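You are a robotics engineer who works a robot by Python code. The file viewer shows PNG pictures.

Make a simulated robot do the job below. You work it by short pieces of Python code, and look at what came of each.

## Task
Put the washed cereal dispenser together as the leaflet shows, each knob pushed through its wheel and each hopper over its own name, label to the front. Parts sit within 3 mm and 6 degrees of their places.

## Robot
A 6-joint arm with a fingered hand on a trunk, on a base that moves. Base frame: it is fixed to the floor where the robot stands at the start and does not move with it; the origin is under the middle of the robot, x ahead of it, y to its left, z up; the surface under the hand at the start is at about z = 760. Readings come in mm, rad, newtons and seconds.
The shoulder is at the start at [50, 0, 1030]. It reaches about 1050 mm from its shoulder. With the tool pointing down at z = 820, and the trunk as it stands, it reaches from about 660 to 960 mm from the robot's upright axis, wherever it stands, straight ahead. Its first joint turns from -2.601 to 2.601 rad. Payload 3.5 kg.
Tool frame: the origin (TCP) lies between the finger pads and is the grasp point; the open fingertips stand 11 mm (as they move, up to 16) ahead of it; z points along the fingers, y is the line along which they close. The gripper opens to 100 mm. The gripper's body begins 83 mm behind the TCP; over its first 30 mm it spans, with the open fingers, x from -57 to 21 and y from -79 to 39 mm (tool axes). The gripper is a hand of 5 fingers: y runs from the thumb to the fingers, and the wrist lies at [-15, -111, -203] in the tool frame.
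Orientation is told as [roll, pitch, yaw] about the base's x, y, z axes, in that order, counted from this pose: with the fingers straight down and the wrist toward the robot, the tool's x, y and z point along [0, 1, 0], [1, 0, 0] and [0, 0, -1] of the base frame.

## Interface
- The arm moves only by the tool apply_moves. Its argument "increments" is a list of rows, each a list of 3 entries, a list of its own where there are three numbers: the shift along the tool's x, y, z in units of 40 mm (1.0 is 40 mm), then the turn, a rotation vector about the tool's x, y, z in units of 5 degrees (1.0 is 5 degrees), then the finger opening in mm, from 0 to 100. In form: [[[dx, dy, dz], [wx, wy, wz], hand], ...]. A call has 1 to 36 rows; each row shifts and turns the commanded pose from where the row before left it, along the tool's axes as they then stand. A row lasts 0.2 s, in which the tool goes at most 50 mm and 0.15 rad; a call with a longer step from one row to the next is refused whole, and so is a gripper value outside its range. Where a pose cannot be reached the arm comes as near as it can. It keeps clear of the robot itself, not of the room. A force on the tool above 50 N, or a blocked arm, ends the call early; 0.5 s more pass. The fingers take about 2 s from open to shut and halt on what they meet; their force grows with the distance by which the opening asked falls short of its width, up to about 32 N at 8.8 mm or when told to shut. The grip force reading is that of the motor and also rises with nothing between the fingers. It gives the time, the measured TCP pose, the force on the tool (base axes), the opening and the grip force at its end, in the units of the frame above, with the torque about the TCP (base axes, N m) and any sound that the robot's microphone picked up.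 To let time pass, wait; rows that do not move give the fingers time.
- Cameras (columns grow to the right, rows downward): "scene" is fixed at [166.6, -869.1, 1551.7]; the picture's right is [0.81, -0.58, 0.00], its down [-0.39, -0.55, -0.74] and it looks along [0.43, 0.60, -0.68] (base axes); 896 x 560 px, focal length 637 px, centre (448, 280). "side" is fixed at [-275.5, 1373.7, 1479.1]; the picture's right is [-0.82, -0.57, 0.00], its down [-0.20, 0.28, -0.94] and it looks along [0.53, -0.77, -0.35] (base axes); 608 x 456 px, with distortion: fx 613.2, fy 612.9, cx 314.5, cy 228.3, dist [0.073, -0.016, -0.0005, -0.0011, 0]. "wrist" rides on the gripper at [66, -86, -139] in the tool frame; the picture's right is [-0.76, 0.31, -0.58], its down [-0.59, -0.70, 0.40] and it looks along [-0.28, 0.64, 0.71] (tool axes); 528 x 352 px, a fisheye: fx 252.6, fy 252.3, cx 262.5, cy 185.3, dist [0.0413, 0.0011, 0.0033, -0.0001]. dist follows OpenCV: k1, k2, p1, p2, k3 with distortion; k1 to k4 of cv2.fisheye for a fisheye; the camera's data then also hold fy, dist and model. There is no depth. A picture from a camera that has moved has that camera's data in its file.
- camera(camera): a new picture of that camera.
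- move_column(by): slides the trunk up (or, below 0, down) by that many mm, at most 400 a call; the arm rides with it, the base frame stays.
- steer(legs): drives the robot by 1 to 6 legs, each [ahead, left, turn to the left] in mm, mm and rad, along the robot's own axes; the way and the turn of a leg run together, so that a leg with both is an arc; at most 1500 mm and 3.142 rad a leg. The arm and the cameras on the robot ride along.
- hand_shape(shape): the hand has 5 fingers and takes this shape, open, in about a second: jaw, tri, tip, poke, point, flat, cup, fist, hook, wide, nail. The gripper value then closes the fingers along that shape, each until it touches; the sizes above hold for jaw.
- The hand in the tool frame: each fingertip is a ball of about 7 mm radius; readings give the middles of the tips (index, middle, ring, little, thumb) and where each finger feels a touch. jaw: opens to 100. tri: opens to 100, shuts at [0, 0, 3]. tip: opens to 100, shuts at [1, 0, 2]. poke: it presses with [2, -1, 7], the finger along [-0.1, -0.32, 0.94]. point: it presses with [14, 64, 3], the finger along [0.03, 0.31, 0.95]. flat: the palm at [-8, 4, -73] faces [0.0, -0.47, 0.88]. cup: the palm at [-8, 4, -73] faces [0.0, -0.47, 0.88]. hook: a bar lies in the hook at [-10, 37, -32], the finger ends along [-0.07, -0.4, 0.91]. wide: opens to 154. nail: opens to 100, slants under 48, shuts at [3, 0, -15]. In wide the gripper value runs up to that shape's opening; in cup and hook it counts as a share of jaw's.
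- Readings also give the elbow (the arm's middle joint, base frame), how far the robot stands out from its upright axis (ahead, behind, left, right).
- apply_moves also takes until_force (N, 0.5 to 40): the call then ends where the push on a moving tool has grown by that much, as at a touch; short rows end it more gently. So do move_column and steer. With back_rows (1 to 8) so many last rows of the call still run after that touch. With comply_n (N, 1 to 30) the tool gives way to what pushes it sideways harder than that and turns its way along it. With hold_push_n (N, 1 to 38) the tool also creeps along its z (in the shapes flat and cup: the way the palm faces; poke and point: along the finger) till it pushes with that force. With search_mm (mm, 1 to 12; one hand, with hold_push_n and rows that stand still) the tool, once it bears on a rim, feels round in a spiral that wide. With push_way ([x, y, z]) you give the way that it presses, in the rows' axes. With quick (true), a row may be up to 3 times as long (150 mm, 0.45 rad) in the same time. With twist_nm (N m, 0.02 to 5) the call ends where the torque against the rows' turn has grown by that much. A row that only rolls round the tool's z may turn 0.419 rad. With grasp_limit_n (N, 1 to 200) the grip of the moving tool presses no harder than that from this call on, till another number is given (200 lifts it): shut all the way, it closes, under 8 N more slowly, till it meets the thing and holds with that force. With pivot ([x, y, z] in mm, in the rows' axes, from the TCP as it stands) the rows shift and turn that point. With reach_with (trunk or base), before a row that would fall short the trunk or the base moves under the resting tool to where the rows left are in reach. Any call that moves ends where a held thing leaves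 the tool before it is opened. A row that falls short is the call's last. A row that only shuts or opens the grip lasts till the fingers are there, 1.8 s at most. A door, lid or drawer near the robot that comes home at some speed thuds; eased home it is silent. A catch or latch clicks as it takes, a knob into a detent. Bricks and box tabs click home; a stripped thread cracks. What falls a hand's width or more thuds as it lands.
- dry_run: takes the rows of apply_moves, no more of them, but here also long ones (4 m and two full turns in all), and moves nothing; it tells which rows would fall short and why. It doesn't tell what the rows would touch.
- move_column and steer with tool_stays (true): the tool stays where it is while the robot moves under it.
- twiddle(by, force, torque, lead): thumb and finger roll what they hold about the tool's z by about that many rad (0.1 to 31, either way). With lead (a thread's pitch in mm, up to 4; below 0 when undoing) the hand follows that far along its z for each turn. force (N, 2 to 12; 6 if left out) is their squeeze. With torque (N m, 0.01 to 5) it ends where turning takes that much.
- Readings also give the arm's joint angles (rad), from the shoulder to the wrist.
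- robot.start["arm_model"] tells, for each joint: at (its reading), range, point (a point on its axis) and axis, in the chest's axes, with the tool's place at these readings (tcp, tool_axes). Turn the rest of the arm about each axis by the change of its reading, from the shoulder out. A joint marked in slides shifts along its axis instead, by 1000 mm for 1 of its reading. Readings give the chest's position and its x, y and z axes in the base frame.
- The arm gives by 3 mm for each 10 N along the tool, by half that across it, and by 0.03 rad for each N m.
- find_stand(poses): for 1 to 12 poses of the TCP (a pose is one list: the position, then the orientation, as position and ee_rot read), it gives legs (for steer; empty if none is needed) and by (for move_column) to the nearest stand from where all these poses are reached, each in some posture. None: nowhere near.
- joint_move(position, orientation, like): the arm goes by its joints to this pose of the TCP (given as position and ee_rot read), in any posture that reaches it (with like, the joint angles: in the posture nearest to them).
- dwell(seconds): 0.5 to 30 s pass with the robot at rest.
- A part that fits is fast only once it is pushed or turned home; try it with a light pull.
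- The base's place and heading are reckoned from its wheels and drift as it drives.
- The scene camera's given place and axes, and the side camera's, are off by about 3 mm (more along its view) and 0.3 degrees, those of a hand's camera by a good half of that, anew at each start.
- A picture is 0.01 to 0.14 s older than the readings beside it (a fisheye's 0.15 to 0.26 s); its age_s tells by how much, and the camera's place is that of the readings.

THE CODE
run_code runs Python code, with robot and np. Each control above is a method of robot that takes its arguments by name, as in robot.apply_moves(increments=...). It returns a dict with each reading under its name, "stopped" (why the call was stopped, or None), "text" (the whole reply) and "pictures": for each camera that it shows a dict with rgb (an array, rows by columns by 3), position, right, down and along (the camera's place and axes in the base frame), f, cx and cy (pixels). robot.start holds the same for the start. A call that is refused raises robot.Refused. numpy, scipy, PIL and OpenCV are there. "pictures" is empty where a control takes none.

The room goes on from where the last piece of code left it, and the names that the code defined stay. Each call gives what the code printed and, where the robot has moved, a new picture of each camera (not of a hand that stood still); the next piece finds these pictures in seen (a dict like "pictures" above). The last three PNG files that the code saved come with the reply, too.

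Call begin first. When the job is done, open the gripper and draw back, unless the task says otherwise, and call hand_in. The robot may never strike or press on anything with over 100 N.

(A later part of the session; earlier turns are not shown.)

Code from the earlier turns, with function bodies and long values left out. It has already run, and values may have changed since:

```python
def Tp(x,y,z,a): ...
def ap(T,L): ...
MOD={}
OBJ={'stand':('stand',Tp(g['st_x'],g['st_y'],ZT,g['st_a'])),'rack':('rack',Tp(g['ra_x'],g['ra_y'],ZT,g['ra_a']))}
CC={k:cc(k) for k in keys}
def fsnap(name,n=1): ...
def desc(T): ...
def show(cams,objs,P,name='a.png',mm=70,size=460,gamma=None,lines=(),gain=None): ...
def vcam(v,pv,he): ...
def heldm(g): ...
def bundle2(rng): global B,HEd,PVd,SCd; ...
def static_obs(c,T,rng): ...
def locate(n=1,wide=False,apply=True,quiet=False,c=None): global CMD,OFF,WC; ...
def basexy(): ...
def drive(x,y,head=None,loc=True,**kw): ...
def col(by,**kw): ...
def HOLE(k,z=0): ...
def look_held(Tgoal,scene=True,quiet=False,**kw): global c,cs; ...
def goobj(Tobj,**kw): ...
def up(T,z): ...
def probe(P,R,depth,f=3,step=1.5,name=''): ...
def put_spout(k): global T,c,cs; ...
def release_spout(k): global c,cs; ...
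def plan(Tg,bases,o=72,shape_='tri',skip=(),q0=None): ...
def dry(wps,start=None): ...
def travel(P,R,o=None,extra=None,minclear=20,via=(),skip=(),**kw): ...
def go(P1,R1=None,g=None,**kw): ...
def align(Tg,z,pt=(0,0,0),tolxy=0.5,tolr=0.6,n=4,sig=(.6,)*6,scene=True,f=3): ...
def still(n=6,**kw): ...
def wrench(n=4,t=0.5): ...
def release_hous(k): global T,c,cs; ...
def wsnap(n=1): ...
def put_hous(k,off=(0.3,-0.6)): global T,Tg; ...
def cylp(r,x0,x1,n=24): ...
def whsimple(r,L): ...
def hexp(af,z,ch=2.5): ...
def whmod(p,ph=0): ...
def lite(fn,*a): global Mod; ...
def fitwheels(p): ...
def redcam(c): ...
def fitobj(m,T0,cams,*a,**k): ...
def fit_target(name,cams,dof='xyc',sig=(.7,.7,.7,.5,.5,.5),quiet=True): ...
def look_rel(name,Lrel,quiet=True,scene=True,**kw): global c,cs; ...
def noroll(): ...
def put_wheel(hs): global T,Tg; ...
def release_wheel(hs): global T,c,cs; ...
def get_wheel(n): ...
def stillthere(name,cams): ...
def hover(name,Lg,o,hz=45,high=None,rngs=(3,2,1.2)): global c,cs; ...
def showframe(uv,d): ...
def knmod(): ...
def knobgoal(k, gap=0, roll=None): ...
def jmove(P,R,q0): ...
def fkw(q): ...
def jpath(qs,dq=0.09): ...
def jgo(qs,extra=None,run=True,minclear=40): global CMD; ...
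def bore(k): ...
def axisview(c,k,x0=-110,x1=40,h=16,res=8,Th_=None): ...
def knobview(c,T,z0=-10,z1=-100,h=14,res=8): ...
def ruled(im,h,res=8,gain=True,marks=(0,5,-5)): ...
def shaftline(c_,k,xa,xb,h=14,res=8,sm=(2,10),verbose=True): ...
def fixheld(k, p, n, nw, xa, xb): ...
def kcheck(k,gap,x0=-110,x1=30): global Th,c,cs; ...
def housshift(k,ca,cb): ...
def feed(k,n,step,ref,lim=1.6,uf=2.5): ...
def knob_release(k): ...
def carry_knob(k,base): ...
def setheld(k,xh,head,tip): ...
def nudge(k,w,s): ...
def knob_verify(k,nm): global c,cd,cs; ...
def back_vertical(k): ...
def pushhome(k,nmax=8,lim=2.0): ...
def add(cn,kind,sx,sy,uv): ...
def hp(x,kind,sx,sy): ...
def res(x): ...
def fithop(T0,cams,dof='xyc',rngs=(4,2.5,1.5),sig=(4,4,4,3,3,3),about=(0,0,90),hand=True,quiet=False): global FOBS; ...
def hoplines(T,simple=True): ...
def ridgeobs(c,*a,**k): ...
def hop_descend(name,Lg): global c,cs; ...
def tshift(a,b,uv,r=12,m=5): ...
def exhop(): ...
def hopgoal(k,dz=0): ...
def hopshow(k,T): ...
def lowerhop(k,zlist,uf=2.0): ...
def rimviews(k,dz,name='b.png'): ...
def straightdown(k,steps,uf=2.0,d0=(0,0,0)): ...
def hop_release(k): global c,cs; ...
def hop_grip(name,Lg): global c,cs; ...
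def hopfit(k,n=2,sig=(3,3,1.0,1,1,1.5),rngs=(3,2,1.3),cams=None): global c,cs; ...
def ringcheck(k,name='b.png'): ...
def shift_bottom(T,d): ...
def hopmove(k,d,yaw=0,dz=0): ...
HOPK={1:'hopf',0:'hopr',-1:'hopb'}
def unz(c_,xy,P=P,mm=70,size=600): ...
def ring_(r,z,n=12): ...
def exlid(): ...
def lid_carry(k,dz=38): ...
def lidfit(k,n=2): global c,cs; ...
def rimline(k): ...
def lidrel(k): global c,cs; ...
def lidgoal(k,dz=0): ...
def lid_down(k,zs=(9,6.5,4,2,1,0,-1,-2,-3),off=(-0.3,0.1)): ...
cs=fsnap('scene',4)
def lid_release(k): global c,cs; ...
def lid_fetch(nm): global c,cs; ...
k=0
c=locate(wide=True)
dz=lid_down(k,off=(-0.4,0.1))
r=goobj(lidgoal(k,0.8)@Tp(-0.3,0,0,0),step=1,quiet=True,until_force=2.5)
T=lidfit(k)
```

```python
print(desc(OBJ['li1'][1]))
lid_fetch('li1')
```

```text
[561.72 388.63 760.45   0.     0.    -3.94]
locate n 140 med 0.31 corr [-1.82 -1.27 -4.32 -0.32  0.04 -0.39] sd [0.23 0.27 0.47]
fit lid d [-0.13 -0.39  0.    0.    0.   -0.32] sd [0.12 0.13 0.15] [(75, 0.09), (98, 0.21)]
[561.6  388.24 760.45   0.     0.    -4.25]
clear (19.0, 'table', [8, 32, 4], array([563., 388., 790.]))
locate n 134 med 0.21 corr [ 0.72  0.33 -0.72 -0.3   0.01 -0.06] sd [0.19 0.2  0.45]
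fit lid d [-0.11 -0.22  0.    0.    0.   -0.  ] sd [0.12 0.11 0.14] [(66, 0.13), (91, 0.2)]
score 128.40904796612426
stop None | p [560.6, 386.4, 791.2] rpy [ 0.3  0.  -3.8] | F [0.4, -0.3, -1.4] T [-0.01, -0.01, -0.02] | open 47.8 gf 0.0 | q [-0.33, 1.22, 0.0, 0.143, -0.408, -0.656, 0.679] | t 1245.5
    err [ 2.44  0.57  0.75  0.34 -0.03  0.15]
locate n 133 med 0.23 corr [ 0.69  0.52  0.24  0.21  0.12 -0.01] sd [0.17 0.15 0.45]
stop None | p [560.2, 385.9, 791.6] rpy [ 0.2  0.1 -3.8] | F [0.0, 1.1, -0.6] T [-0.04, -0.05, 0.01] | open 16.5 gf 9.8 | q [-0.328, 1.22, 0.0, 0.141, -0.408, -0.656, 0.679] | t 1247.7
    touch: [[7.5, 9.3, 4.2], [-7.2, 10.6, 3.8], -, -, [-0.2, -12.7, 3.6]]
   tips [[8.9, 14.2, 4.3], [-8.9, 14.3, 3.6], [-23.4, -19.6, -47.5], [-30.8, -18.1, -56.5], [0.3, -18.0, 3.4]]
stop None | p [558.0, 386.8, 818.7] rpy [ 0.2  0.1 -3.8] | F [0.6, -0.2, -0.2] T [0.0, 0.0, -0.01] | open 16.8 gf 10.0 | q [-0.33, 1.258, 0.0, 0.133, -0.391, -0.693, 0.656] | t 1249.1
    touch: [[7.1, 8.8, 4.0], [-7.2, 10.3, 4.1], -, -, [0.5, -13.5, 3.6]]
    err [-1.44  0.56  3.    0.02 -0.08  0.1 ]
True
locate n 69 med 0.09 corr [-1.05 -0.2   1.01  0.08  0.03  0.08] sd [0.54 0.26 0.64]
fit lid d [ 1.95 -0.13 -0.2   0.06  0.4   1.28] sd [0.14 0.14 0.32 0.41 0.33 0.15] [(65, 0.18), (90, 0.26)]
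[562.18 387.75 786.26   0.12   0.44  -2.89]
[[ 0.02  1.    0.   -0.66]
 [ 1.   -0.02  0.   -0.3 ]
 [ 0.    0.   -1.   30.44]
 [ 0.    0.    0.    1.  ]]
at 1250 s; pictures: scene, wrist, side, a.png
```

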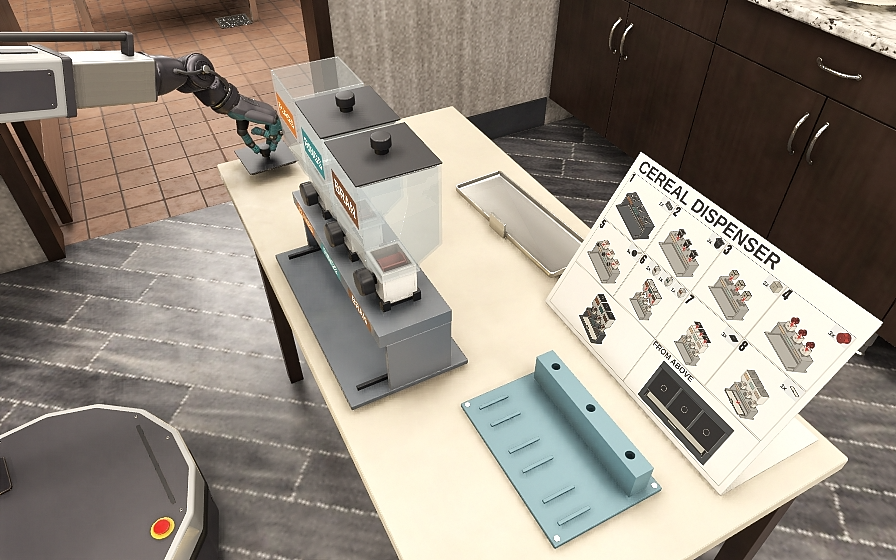

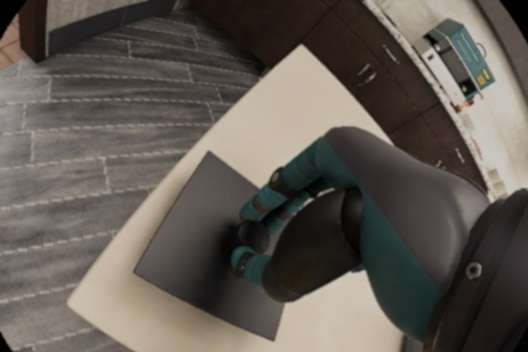

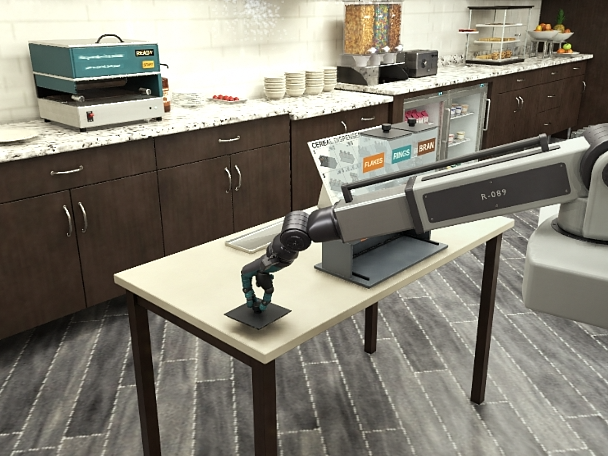

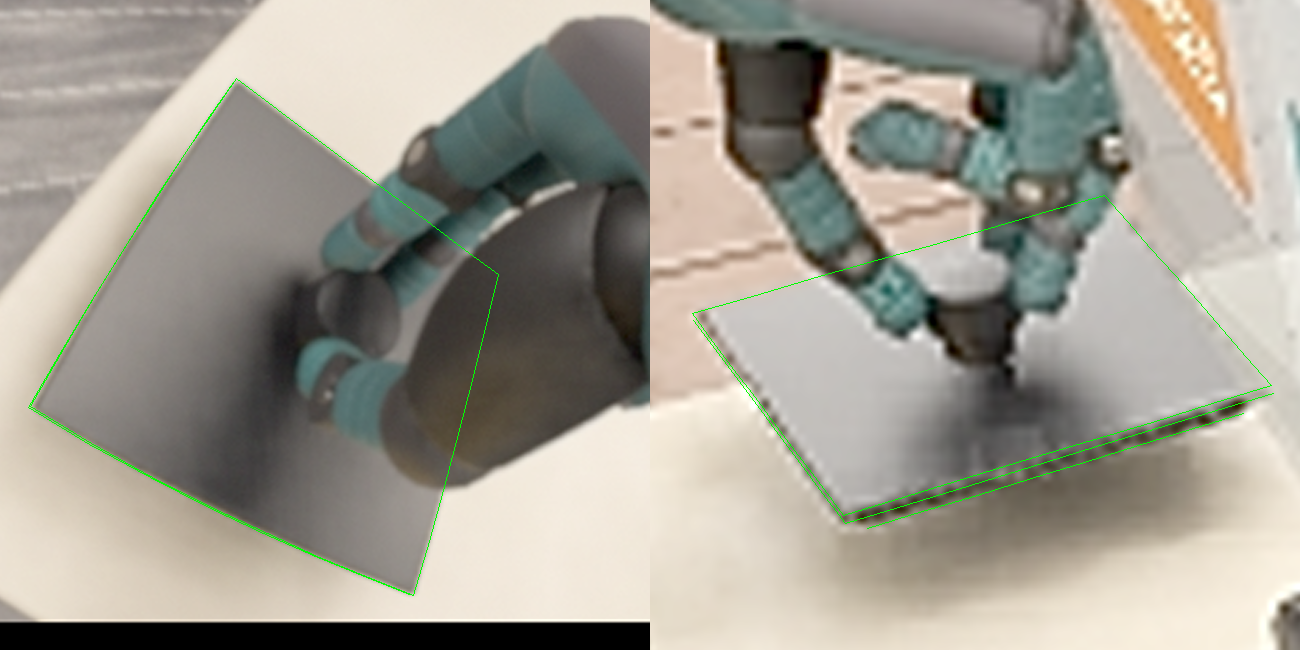

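```python
k=1
lid_carry(k)
c=locate(wide=True)
T=lidfit(k)
show([c,cs],[('lid',T)],ap(lidgoal(k),[0,0,15]),'a.png',mm=110,size=800,lines=rimline(k))
```

```text
(27.8, 'hopf', [-53, -50, 24], array([ 539.,  -12., 1198.]))
[[6.0, 9.8, 3.9], [-5.9, 10.1, 3.9], None, None, [-0.6, -13.9, 3.5]]
locate n 119 med 0.11 corr [ 1.69 -3.67  0.59  0.02 -0.06  0.53] sd [1.   0.82 0.62]
locate n 118 med 0.11 corr [-0.1  -0.02  0.13 -0.   -0.01  0.01] sd [0.77 0.67 0.61]
fit lid d [-0.29 -0.15  1.53 -0.41  0.82  1.41] sd [0.14 0.12 0.23 0.28 0.25 0.15] [(59, 0.19), (81, 0.38)]
lid in goal frame [ 1.52 -3.85 40.25 -0.47  0.71  1.95] in tool [-1.1 -0.9 28.9]
at 1260 s; pictures: scene, wrist, side, a.png
```

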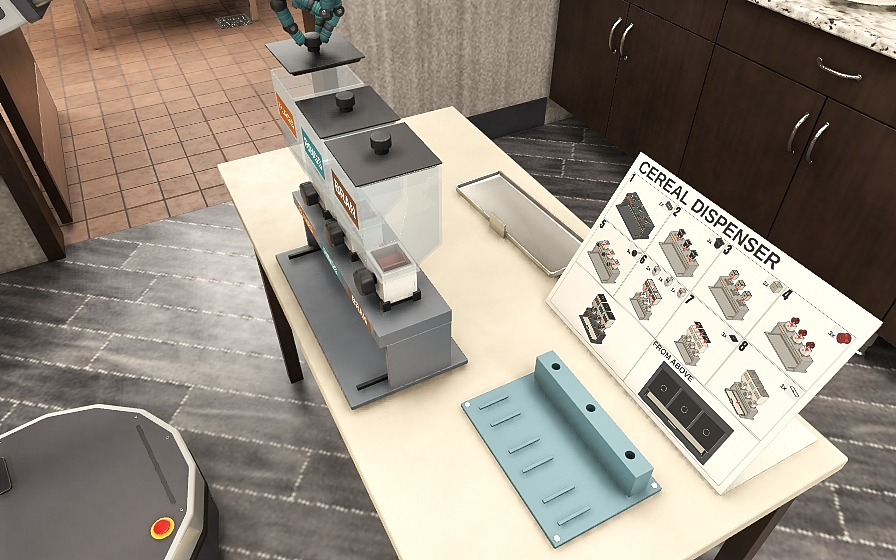

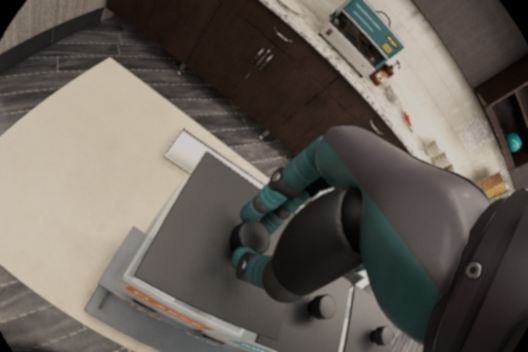

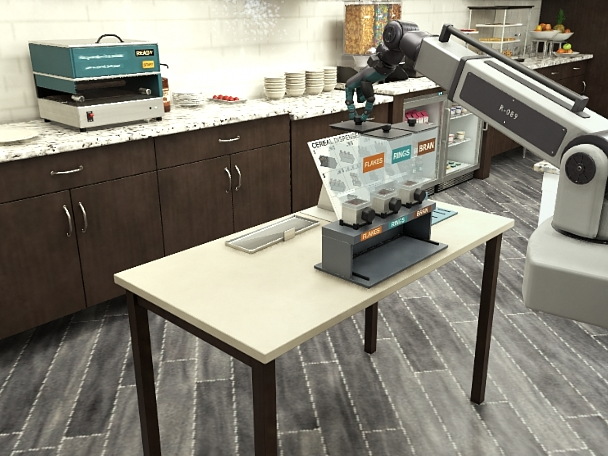

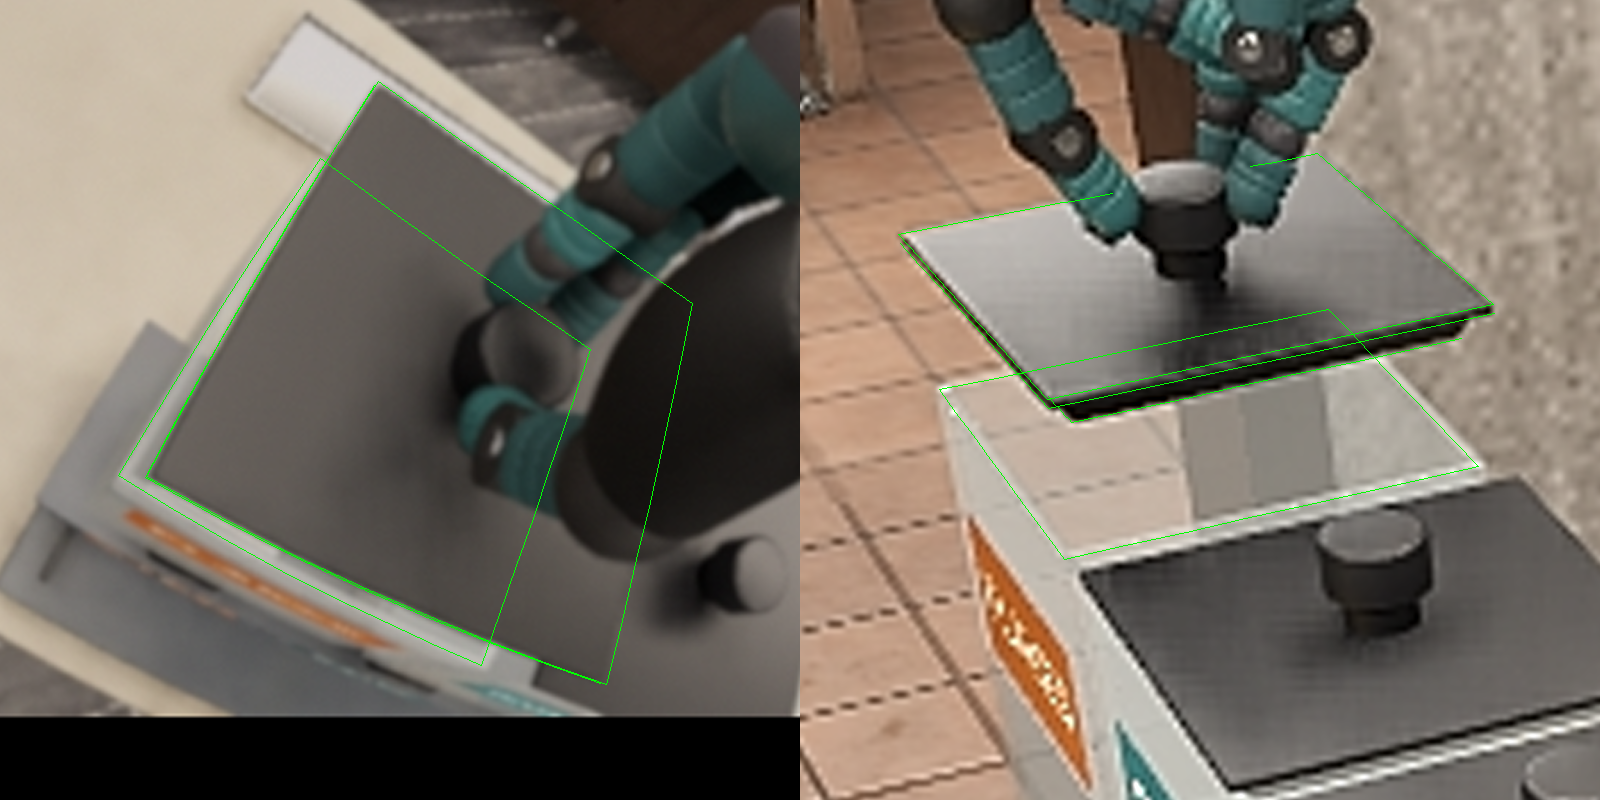

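```python
r=goobj(lidgoal(k,24),step=5,until_force=2,quiet=True); print(r['stopped'])
T=lidfit(k)
r=goobj(lidgoal(k,13),step=4,until_force=2,quiet=True); print(r['stopped'])
T=lidfit(k)
show([c,cs],[('lid',T)],ap(lidgoal(k),[0,0,5]),'a.png',mm=100,size=800,lines=rimline(k))
```

```text
None
locate n 122 med 0.11 corr [-0.56  1.53  0.15  0.05  0.27  0.17] sd [0.75 0.64 0.61]
fit lid d [ 0.08  0.31  0.38 -0.21  0.   -1.11] sd [0.14 0.12 0.26 0.31 0.27 0.14] [(62, 0.19), (83, 0.4)]
lid in goal frame [-0.86  1.66 24.53 -0.2   0.25 -0.94] in tool [-0.9 -0.9 28.5]
None
locate n 119 med 0.15 corr [ 0.68  0.41  0.77 -0.12 -0.25 -0.41] sd [0.76 0.63 0.61]
fit lid d [-0.22  0.81 -0.01  0.35 -0.63 -3.95] sd [0.15 0.13 0.28 0.33 0.28 0.15] [(59, 0.15), (86, 0.36)]
lid in goal frame [ 0.69  1.41 13.76  0.37 -0.82 -4.36] in tool [ 0.1 -0.9 28.6]
at 1263 s; pictures: scene, wrist, side, a.png
```

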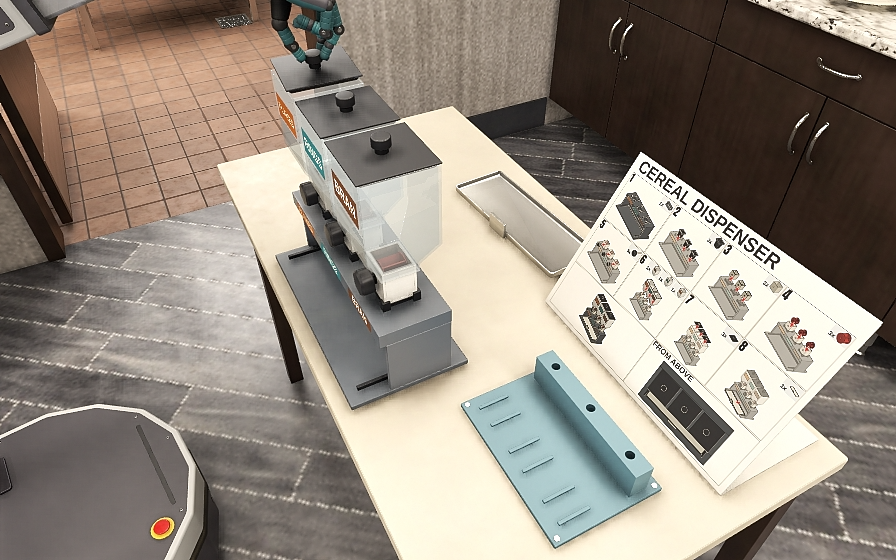

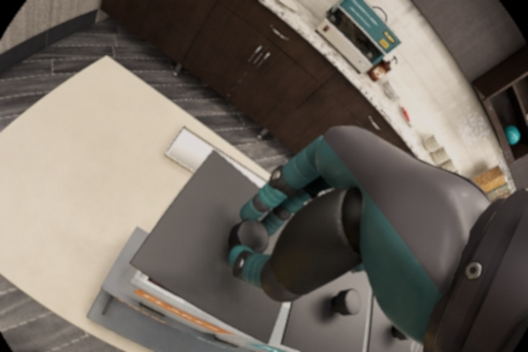

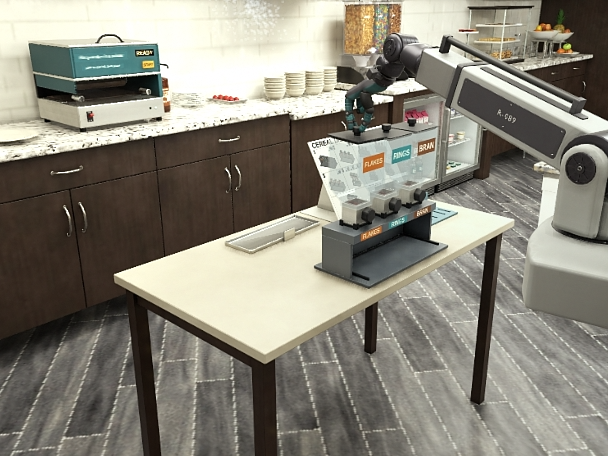

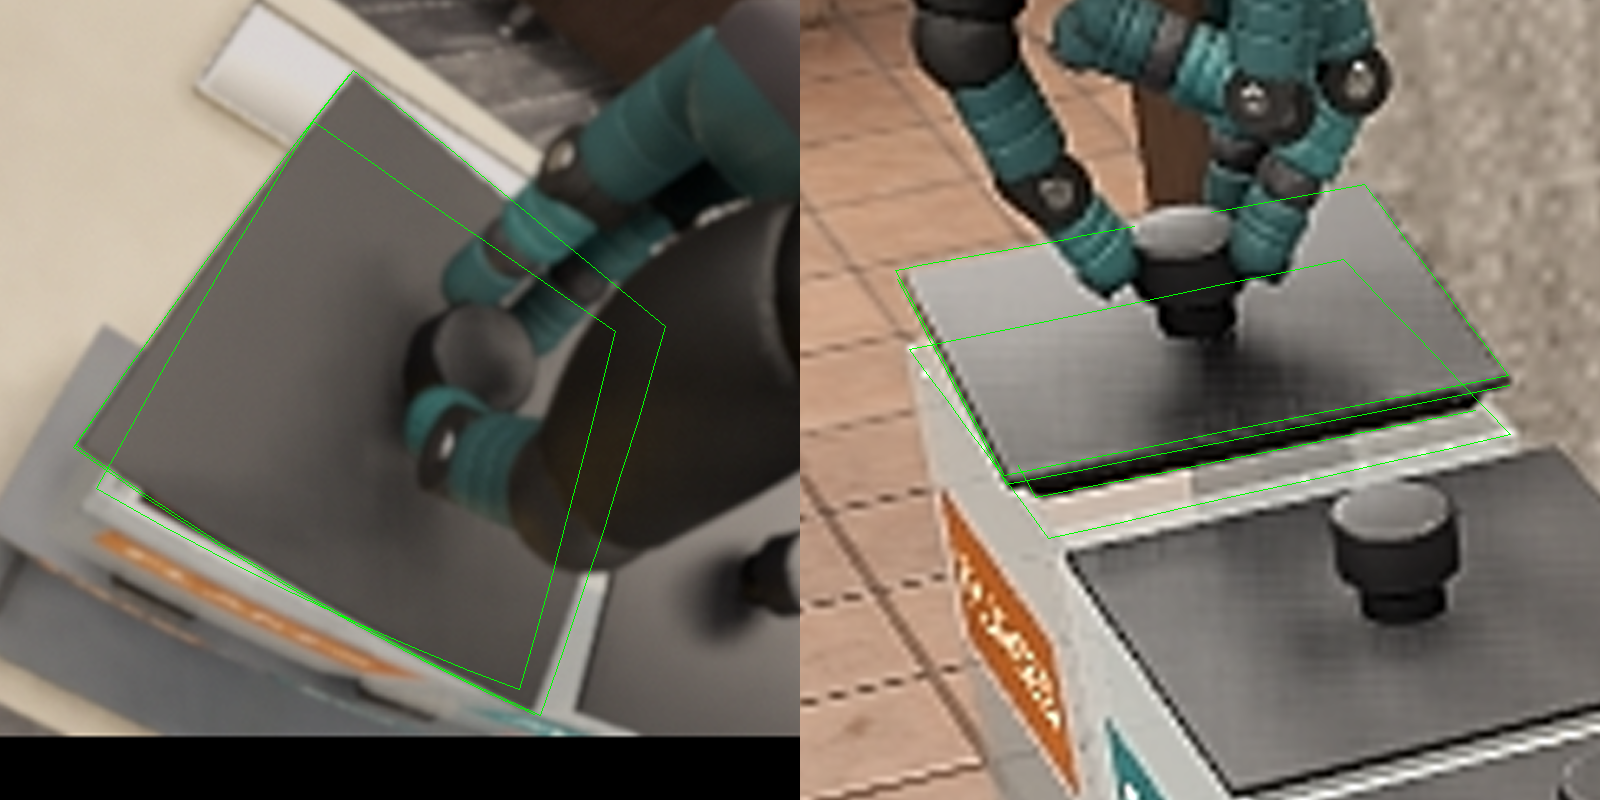

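```python
r=still(3); print(r['touch'])
T=lidfit(k)
r=goobj(lidgoal(k,13),step=2,until_force=2,quiet=True); print(r['stopped'],r['touch'])
T=lidfit(k)
r=still(4); print(r['touch'])
T=lidfit(k)
show([c,cs],[('lid',T)],ap(lidgoal(k),[0,0,5]),'a.png',mm=100,size=800,lines=rimline(k))
```

```text
[[6.2, 10.1, 3.4], [-6.9, 8.8, 4.0], None, None, [0.9, -13.4, 2.5]]
locate n 118 med 0.13 corr [ 0.1   0.07  0.14 -0.    0.   -0.02] sd [0.76 0.63 0.61]
fit lid d [ 0.11 -0.75 -0.64 -0.76 -0.65  1.25] sd [0.15 0.13 0.29 0.34 0.29 0.15] [(61, 0.18), (85, 0.43)]
lid in goal frame [ 1.32  0.48 13.26 -0.24 -1.61 -3.11] in tool [-0.9 -0.4 29.2]
None [[5.2, 8.9, 4.1], [-6.9, 9.0, 3.5], None, None, [-1.4, -12.5, 2.1]]
locate n 121 med 0.13 corr [ 0.31 -0.32  0.31  0.18 -0.04  0.25] sd [0.75 0.63 0.61]
fit lid d [-0.1  -0.48 -0.1   0.75 -0.34  1.3 ] sd [0.14 0.13 0.27 0.31 0.3  0.14] [(65, 0.2), (75, 0.42)]
lid in goal frame [ 0.43 -0.31 13.22  0.97 -0.26  1.55] in tool [-1.  -0.3 29.3]
[[5.9, 8.5, 4.3], [-6.6, 9.0, 4.0], None, None, [-1.2, -12.8, 3.1]]
locate n 121 med 0.11 corr [ 0.1  -0.04  0.01  0.    0.01 -0.  ] sd [0.75 0.63 0.61]
fit lid d [-0.04 -0.05 -0.05  0.2  -0.3   0.02] sd [0.14 0.13 0.28 0.32 0.32 0.14] [(65, 0.19), (73, 0.39)]
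lid in goal frame [ 0.62 -0.29 13.18  1.21 -0.53  1.57] in tool [-1.  -0.2 29.3]
at 1267 s; pictures: scene, wrist, side, a.png
```

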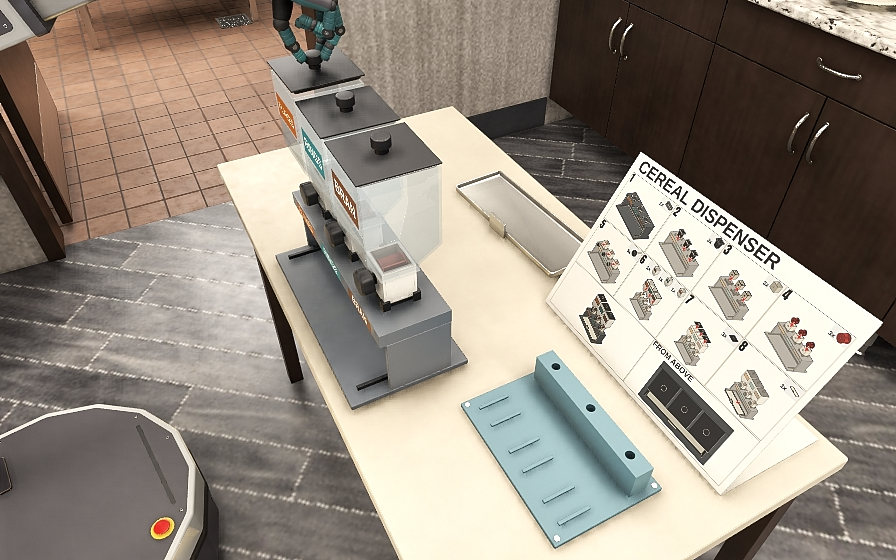

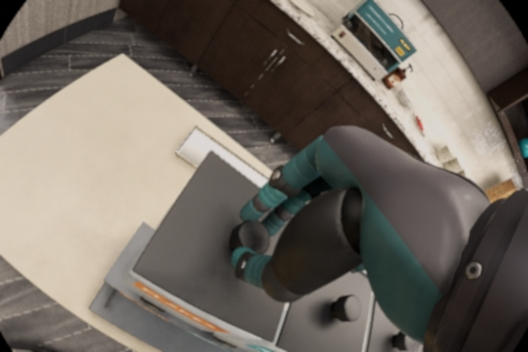

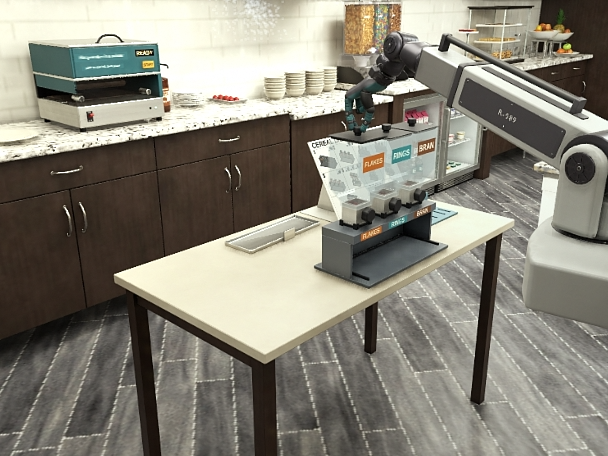

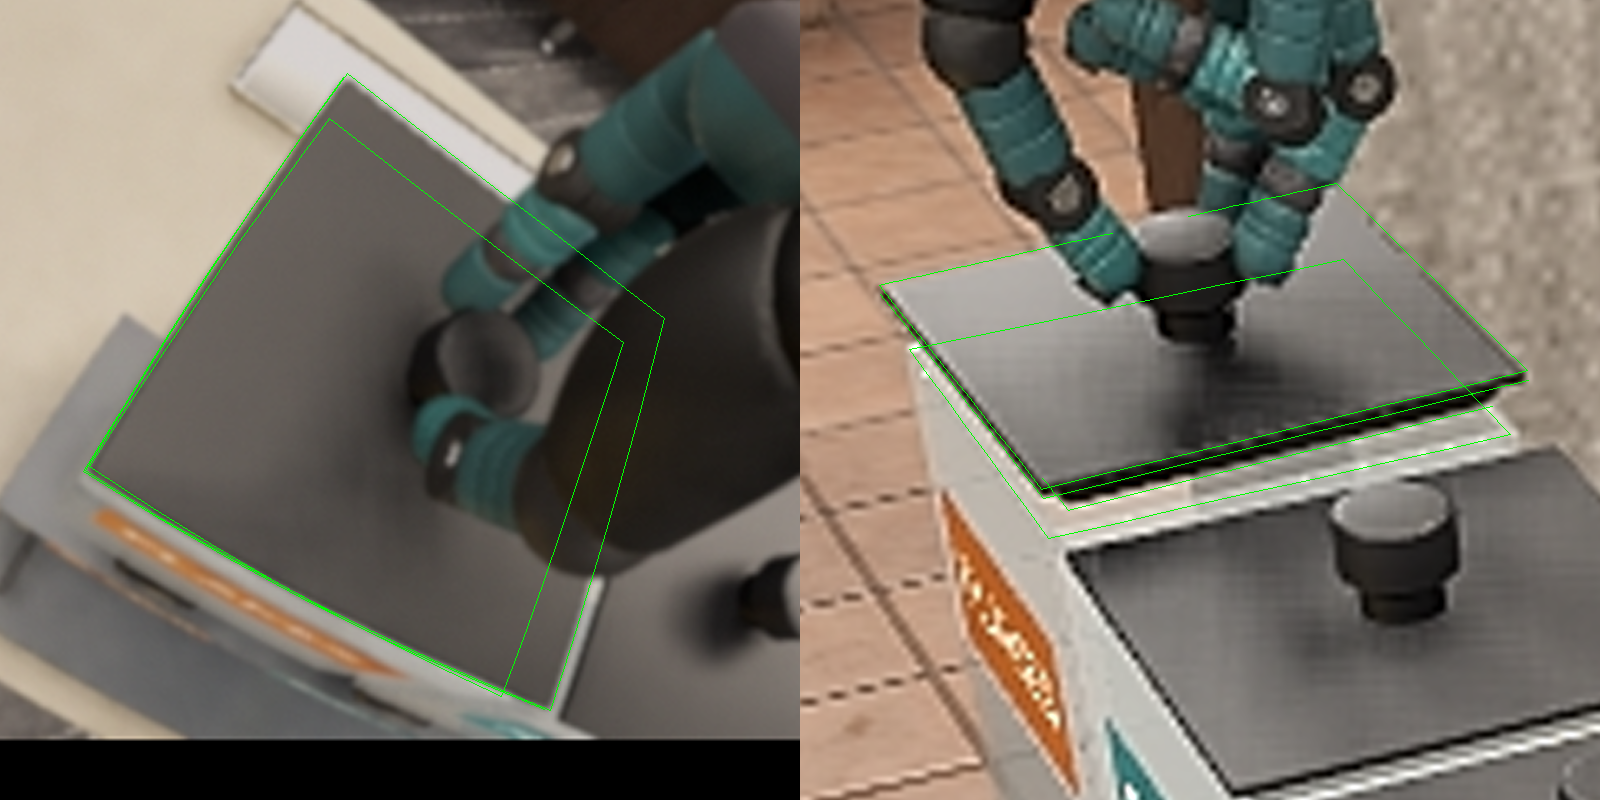

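```python
r=goobj(lidgoal(k,10),step=1.5,until_force=2,quiet=True); print(r['stopped'],r['touch'])
T=lidfit(k)
d=desc(np.linalg.inv(lidgoal(k))@T)
if abs(d[5])<1.5 and np.hypot(d[0],d[1])<1.6:
    dz=lid_down(k,zs=(7.5,5,3,1.5,0.5,-0.5,-1.5,-2.5),off=(-0.3,0.2)); print(dz)
    T=lidfit(k)
show([c,cs],[('lid',T)],ap(lidgoal(k),[0,0,5]),'a.png',mm=100,size=800,lines=rimline(k))
```

```text
None [[6.1, 9.0, 3.7], [-6.6, 9.0, 4.1], None, None, [-0.6, -13.2, 2.9]]
locate n 120 med 0.12 corr [-0.11 -0.52 -0.44 -0.11  0.03 -0.18] sd [0.73 0.64 0.61]
fit lid d [ 0.11  0.14 -0.03 -0.5   0.5   0.02] sd [0.14 0.13 0.32 0.37 0.28 0.14] [(64, 0.2), (77, 0.41)]
lid in goal frame [-0.15 -0.68  9.53 -0.68  0.44 -0.17] in tool [-1.1 -0.3 29.4]
F0 [ 0.23 -0.2  -0.9 ]
7.5 F [-0.1  0.1 -0.1] T [-0.    0.02 -0.01] False
5 F [-0.3 -0.2  0.2] T [ 0.    0.01 -0.  ] False
3 F [-0.   0.1  0.1] T [-0.02 -0.02  0.01] False
1.5 F [-0.2 -0.2  0.8] T [-0.01 -0.   -0.  ] False
0.5 F [0.3 0.4 2.7] T [-0.   -0.02 -0.  ] False
0.5
locate n 117 med 0.07 corr [-0.71 -0.12  0.02 -0.12  0.13 -0.15] sd [0.71 0.61 0.6 ]
fit lid d [ 0.63 -0.25 -0.8  -0.39 -0.44  0.  ] sd [0.14 0.13 0.32 0.39 0.27 0.14] [(65, 0.18), (72, 0.34)]
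lid in goal frame [-0.16 -0.4  -0.28 -0.47 -0.38 -0.14] in tool [-1.4  0.6 30.1]
at 1285 s; pictures: scene, wrist, side, a.png
```

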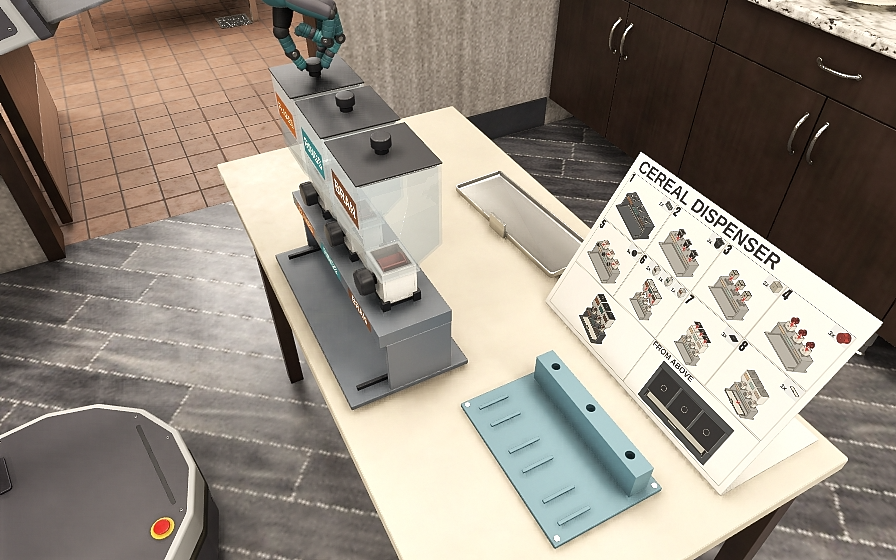

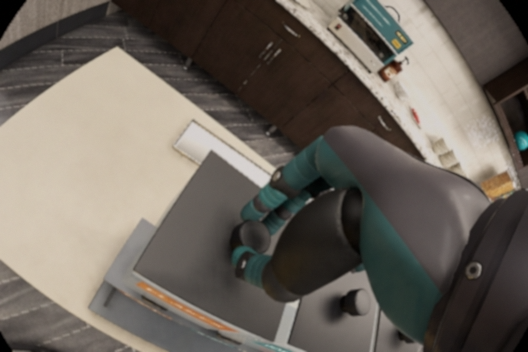

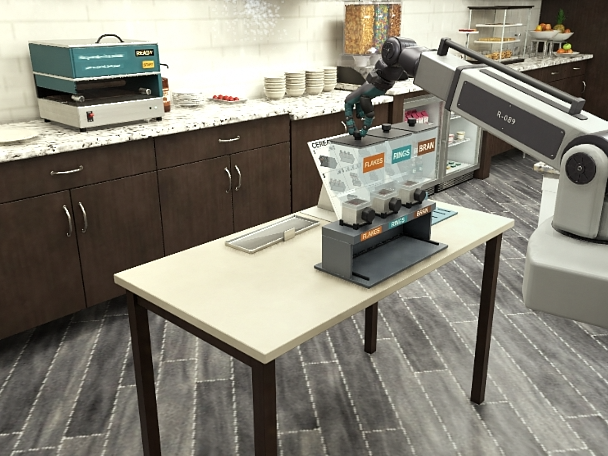

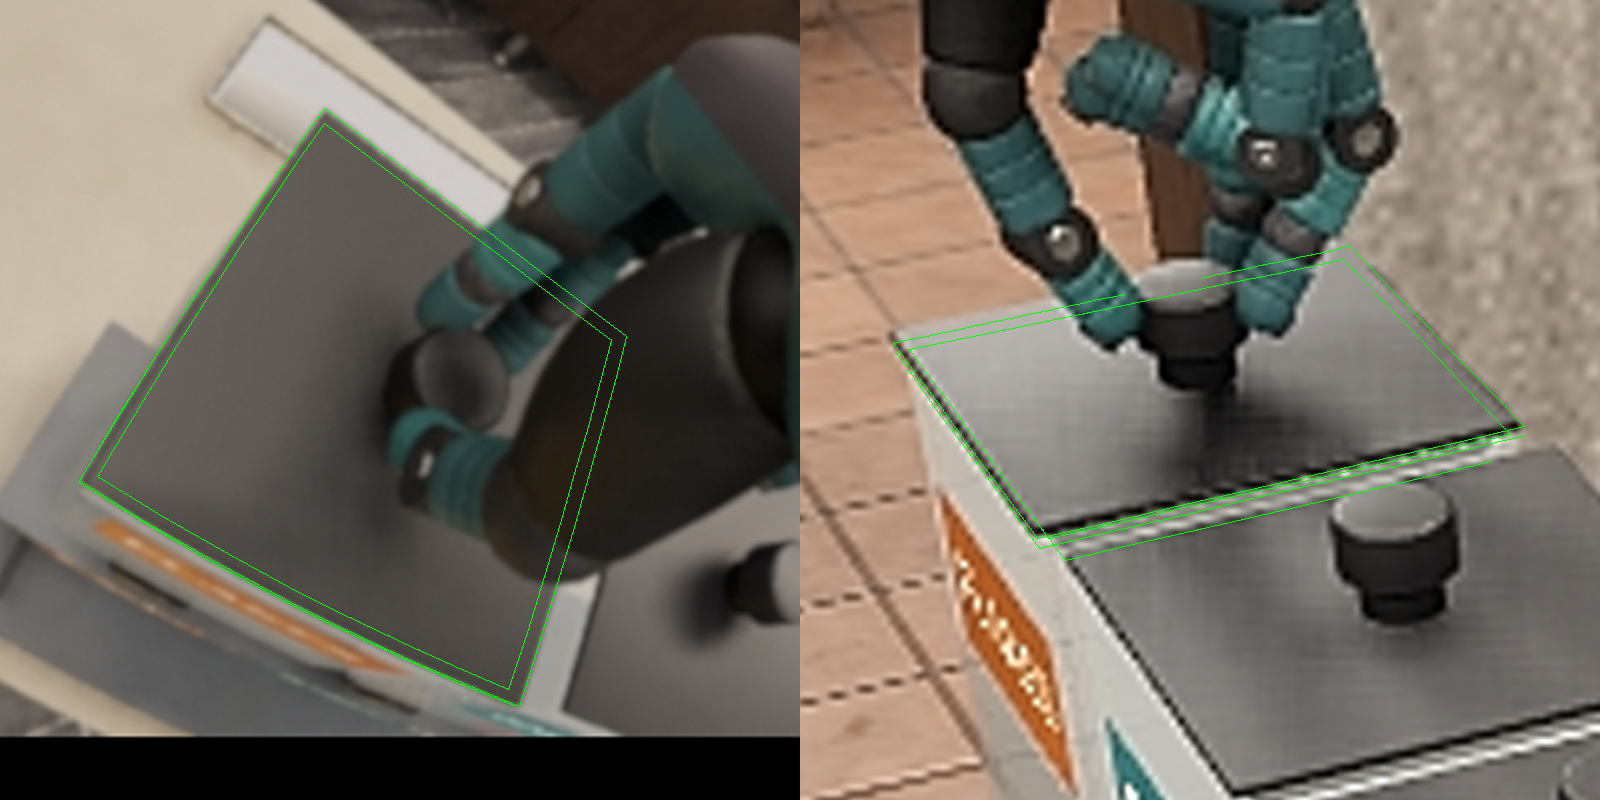

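```python
lid_release(k)
for n in ['li1','li3','li2']: print(n,desc(np.linalg.inv(OBJ['stand'][1])@OBJ[n][1]))
for n in HOPK.values(): print(n,desc(np.linalg.inv(OBJ['stand'][1])@OBJ[n][1]))
```

```text
stop None | p [535.1, -12.6, 1160.3] rpy [ 0.4  0.5 -8.4] | F [-0.2, -0.1, 0.1] T [-0.03, 0.0, 0.01] | open 45.6 gf 0.0 | q [0.365, 1.843, 0.0, 0.098, 0.127, -1.218, -0.197] | t 1287.0
   tips [[9.0, 29.2, 4.0], [-8.4, 28.9, 3.8], [-24.2, -17.2, -41.0], [-32.6, -15.8, -49.5], [-0.6, -31.6, 3.4]]
None
locate n 122 med 0.1 corr [ 0.13 -1.04  0.03 -0.02  0.1  -0.03] sd [0.78 0.7  0.61]
fit lid d [-0.03  0.27  1.26  0.78  0.09 -0.01] sd [0.13 0.13 0.21 0.23 0.25 0.15] [(75, 0.16), (94, 0.35)]
on hopper [-0.09  0.37  1.27  0.76  0.19 -0.01] vs stand [-0.09  0.37  1.77  0.76  0.19 -0.01]
li1 [ -0.09 125.37 370.48   0.76   0.19  -0.01]
li3 [  1.2   -1.06 370.05   0.61   0.09  -0.51]
li2 [   0.87 -124.75  369.76    0.8     0.14   -0.39]
hopf [  0.   125.   197.41   0.     0.     0.  ]
hopr [  0.9   -0.9  197.41   0.     0.    -0.1 ]
hopb [   1.2  -125.3   197.41    0.      0.     -0.45]
at 1290 s; pictures: scene, wrist, side, a.png
```

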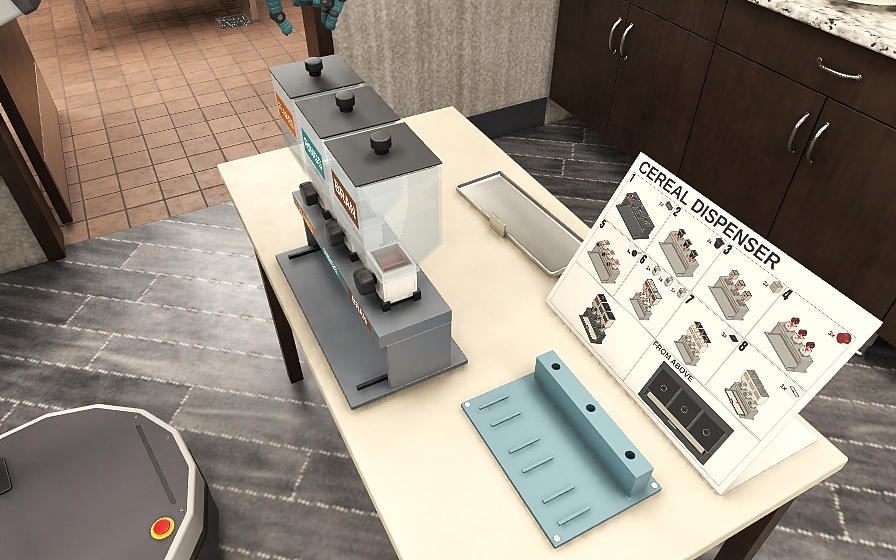

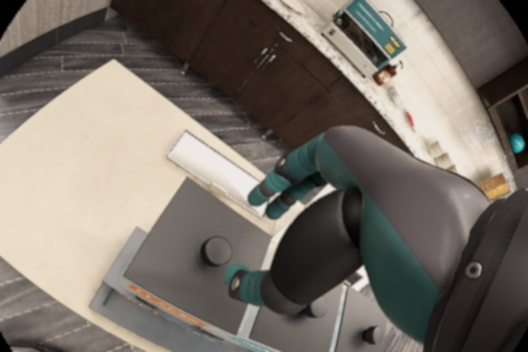

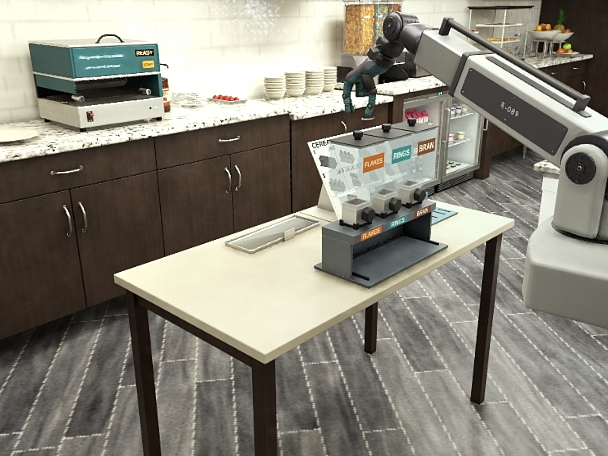

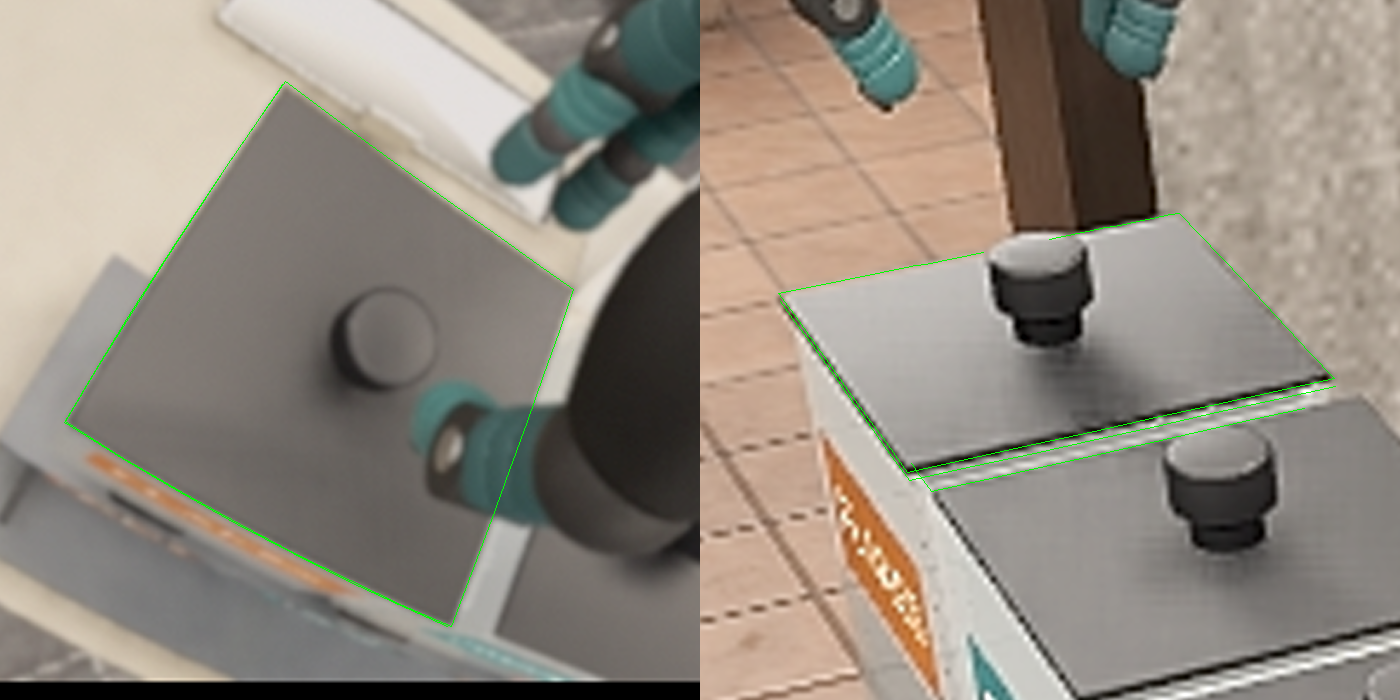

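```python
print(desc(OBJ['tray'][1]))
for L in MOD['tray'].lines: print(np.round(L,1).tolist())
print('stand')
for L in MOD['stand'].lines: print(np.round(L,1).tolist())
Tt=OBJ['tray'][1]
for n in ['tr1','tr2','tr3','h2','top1','top2']: print(n,CC[n]['position'].round())
show([CC['tr1'],CC['tr2'],CC['tr3'],CC['h2'],CC['top1'],fsnap('scene',6)],[],Tt[:3,3],'a.png',mm=200,size=640)
```

```text
[ 903.54 -107.53  760.45    0.      0.     -4.3 ]
[[-56.5, -167.5, 13.0], [56.5, -167.5, 13.0], [56.5, 167.5, 13.0], [-56.5, 167.5, 13.0], [-56.5, -167.5, 13.0]]
stand
[[-54.8, -200.0, 140.9], [59.8, -200.0, 140.9], [59.8, 200.0, 140.9], [-54.8, 200.0, 140.9], [-54.8, -200.0, 140.9]]
[[-20.1, 101.0, 140.9], [20.1, 101.0, 140.9], [20.1, 149.1, 140.9], [-20.1, 149.1, 140.9], [-20.1, 101.0, 140.9]]
[[-20.1, -24.0, 140.9], [20.1, -24.0, 140.9], [20.1, 24.0, 140.9], [-20.1, 24.0, 140.9], [-20.1, -24.0, 140.9]]
[[-20.1, -149.1, 140.9], [20.1, -149.1, 140.9], [20.1, -101.0, 140.9], [-20.1, -101.0, 140.9], [-20.1, -149.1, 140.9]]
[[-110.0, -200.3, 13.8], [90.4, -200.3, 13.8], [90.4, 200.3, 13.8], [-110.0, 200.3, 13.8], [-110.0, -200.3, 13.8]]
[[-110.0, -200.3, 0.0], [90.4, -200.3, 0.0], [90.4, 200.3, 0.0], [-110.0, 200.3, 0.0], [-110.0, -200.3, 0.0]]
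[[-54.8, -200.0, 118.9], [59.8, -200.0, 118.9], [59.8, 200.0, 118.9], [-54.8, 200.0, 118.9], [-54.8, -200.0, 118.9]]
tr1 [ 812.  -68. 1130.]
tr2 [ 810.  -65. 1065.]
tr3 [ 810.  -64. 1080.]
h2 [ 594. -260. 1123.]
top1 [ 403. -185. 1382.]
top2 [ 400.   57. 1383.]
at 1290 s; pictures: a.png
```

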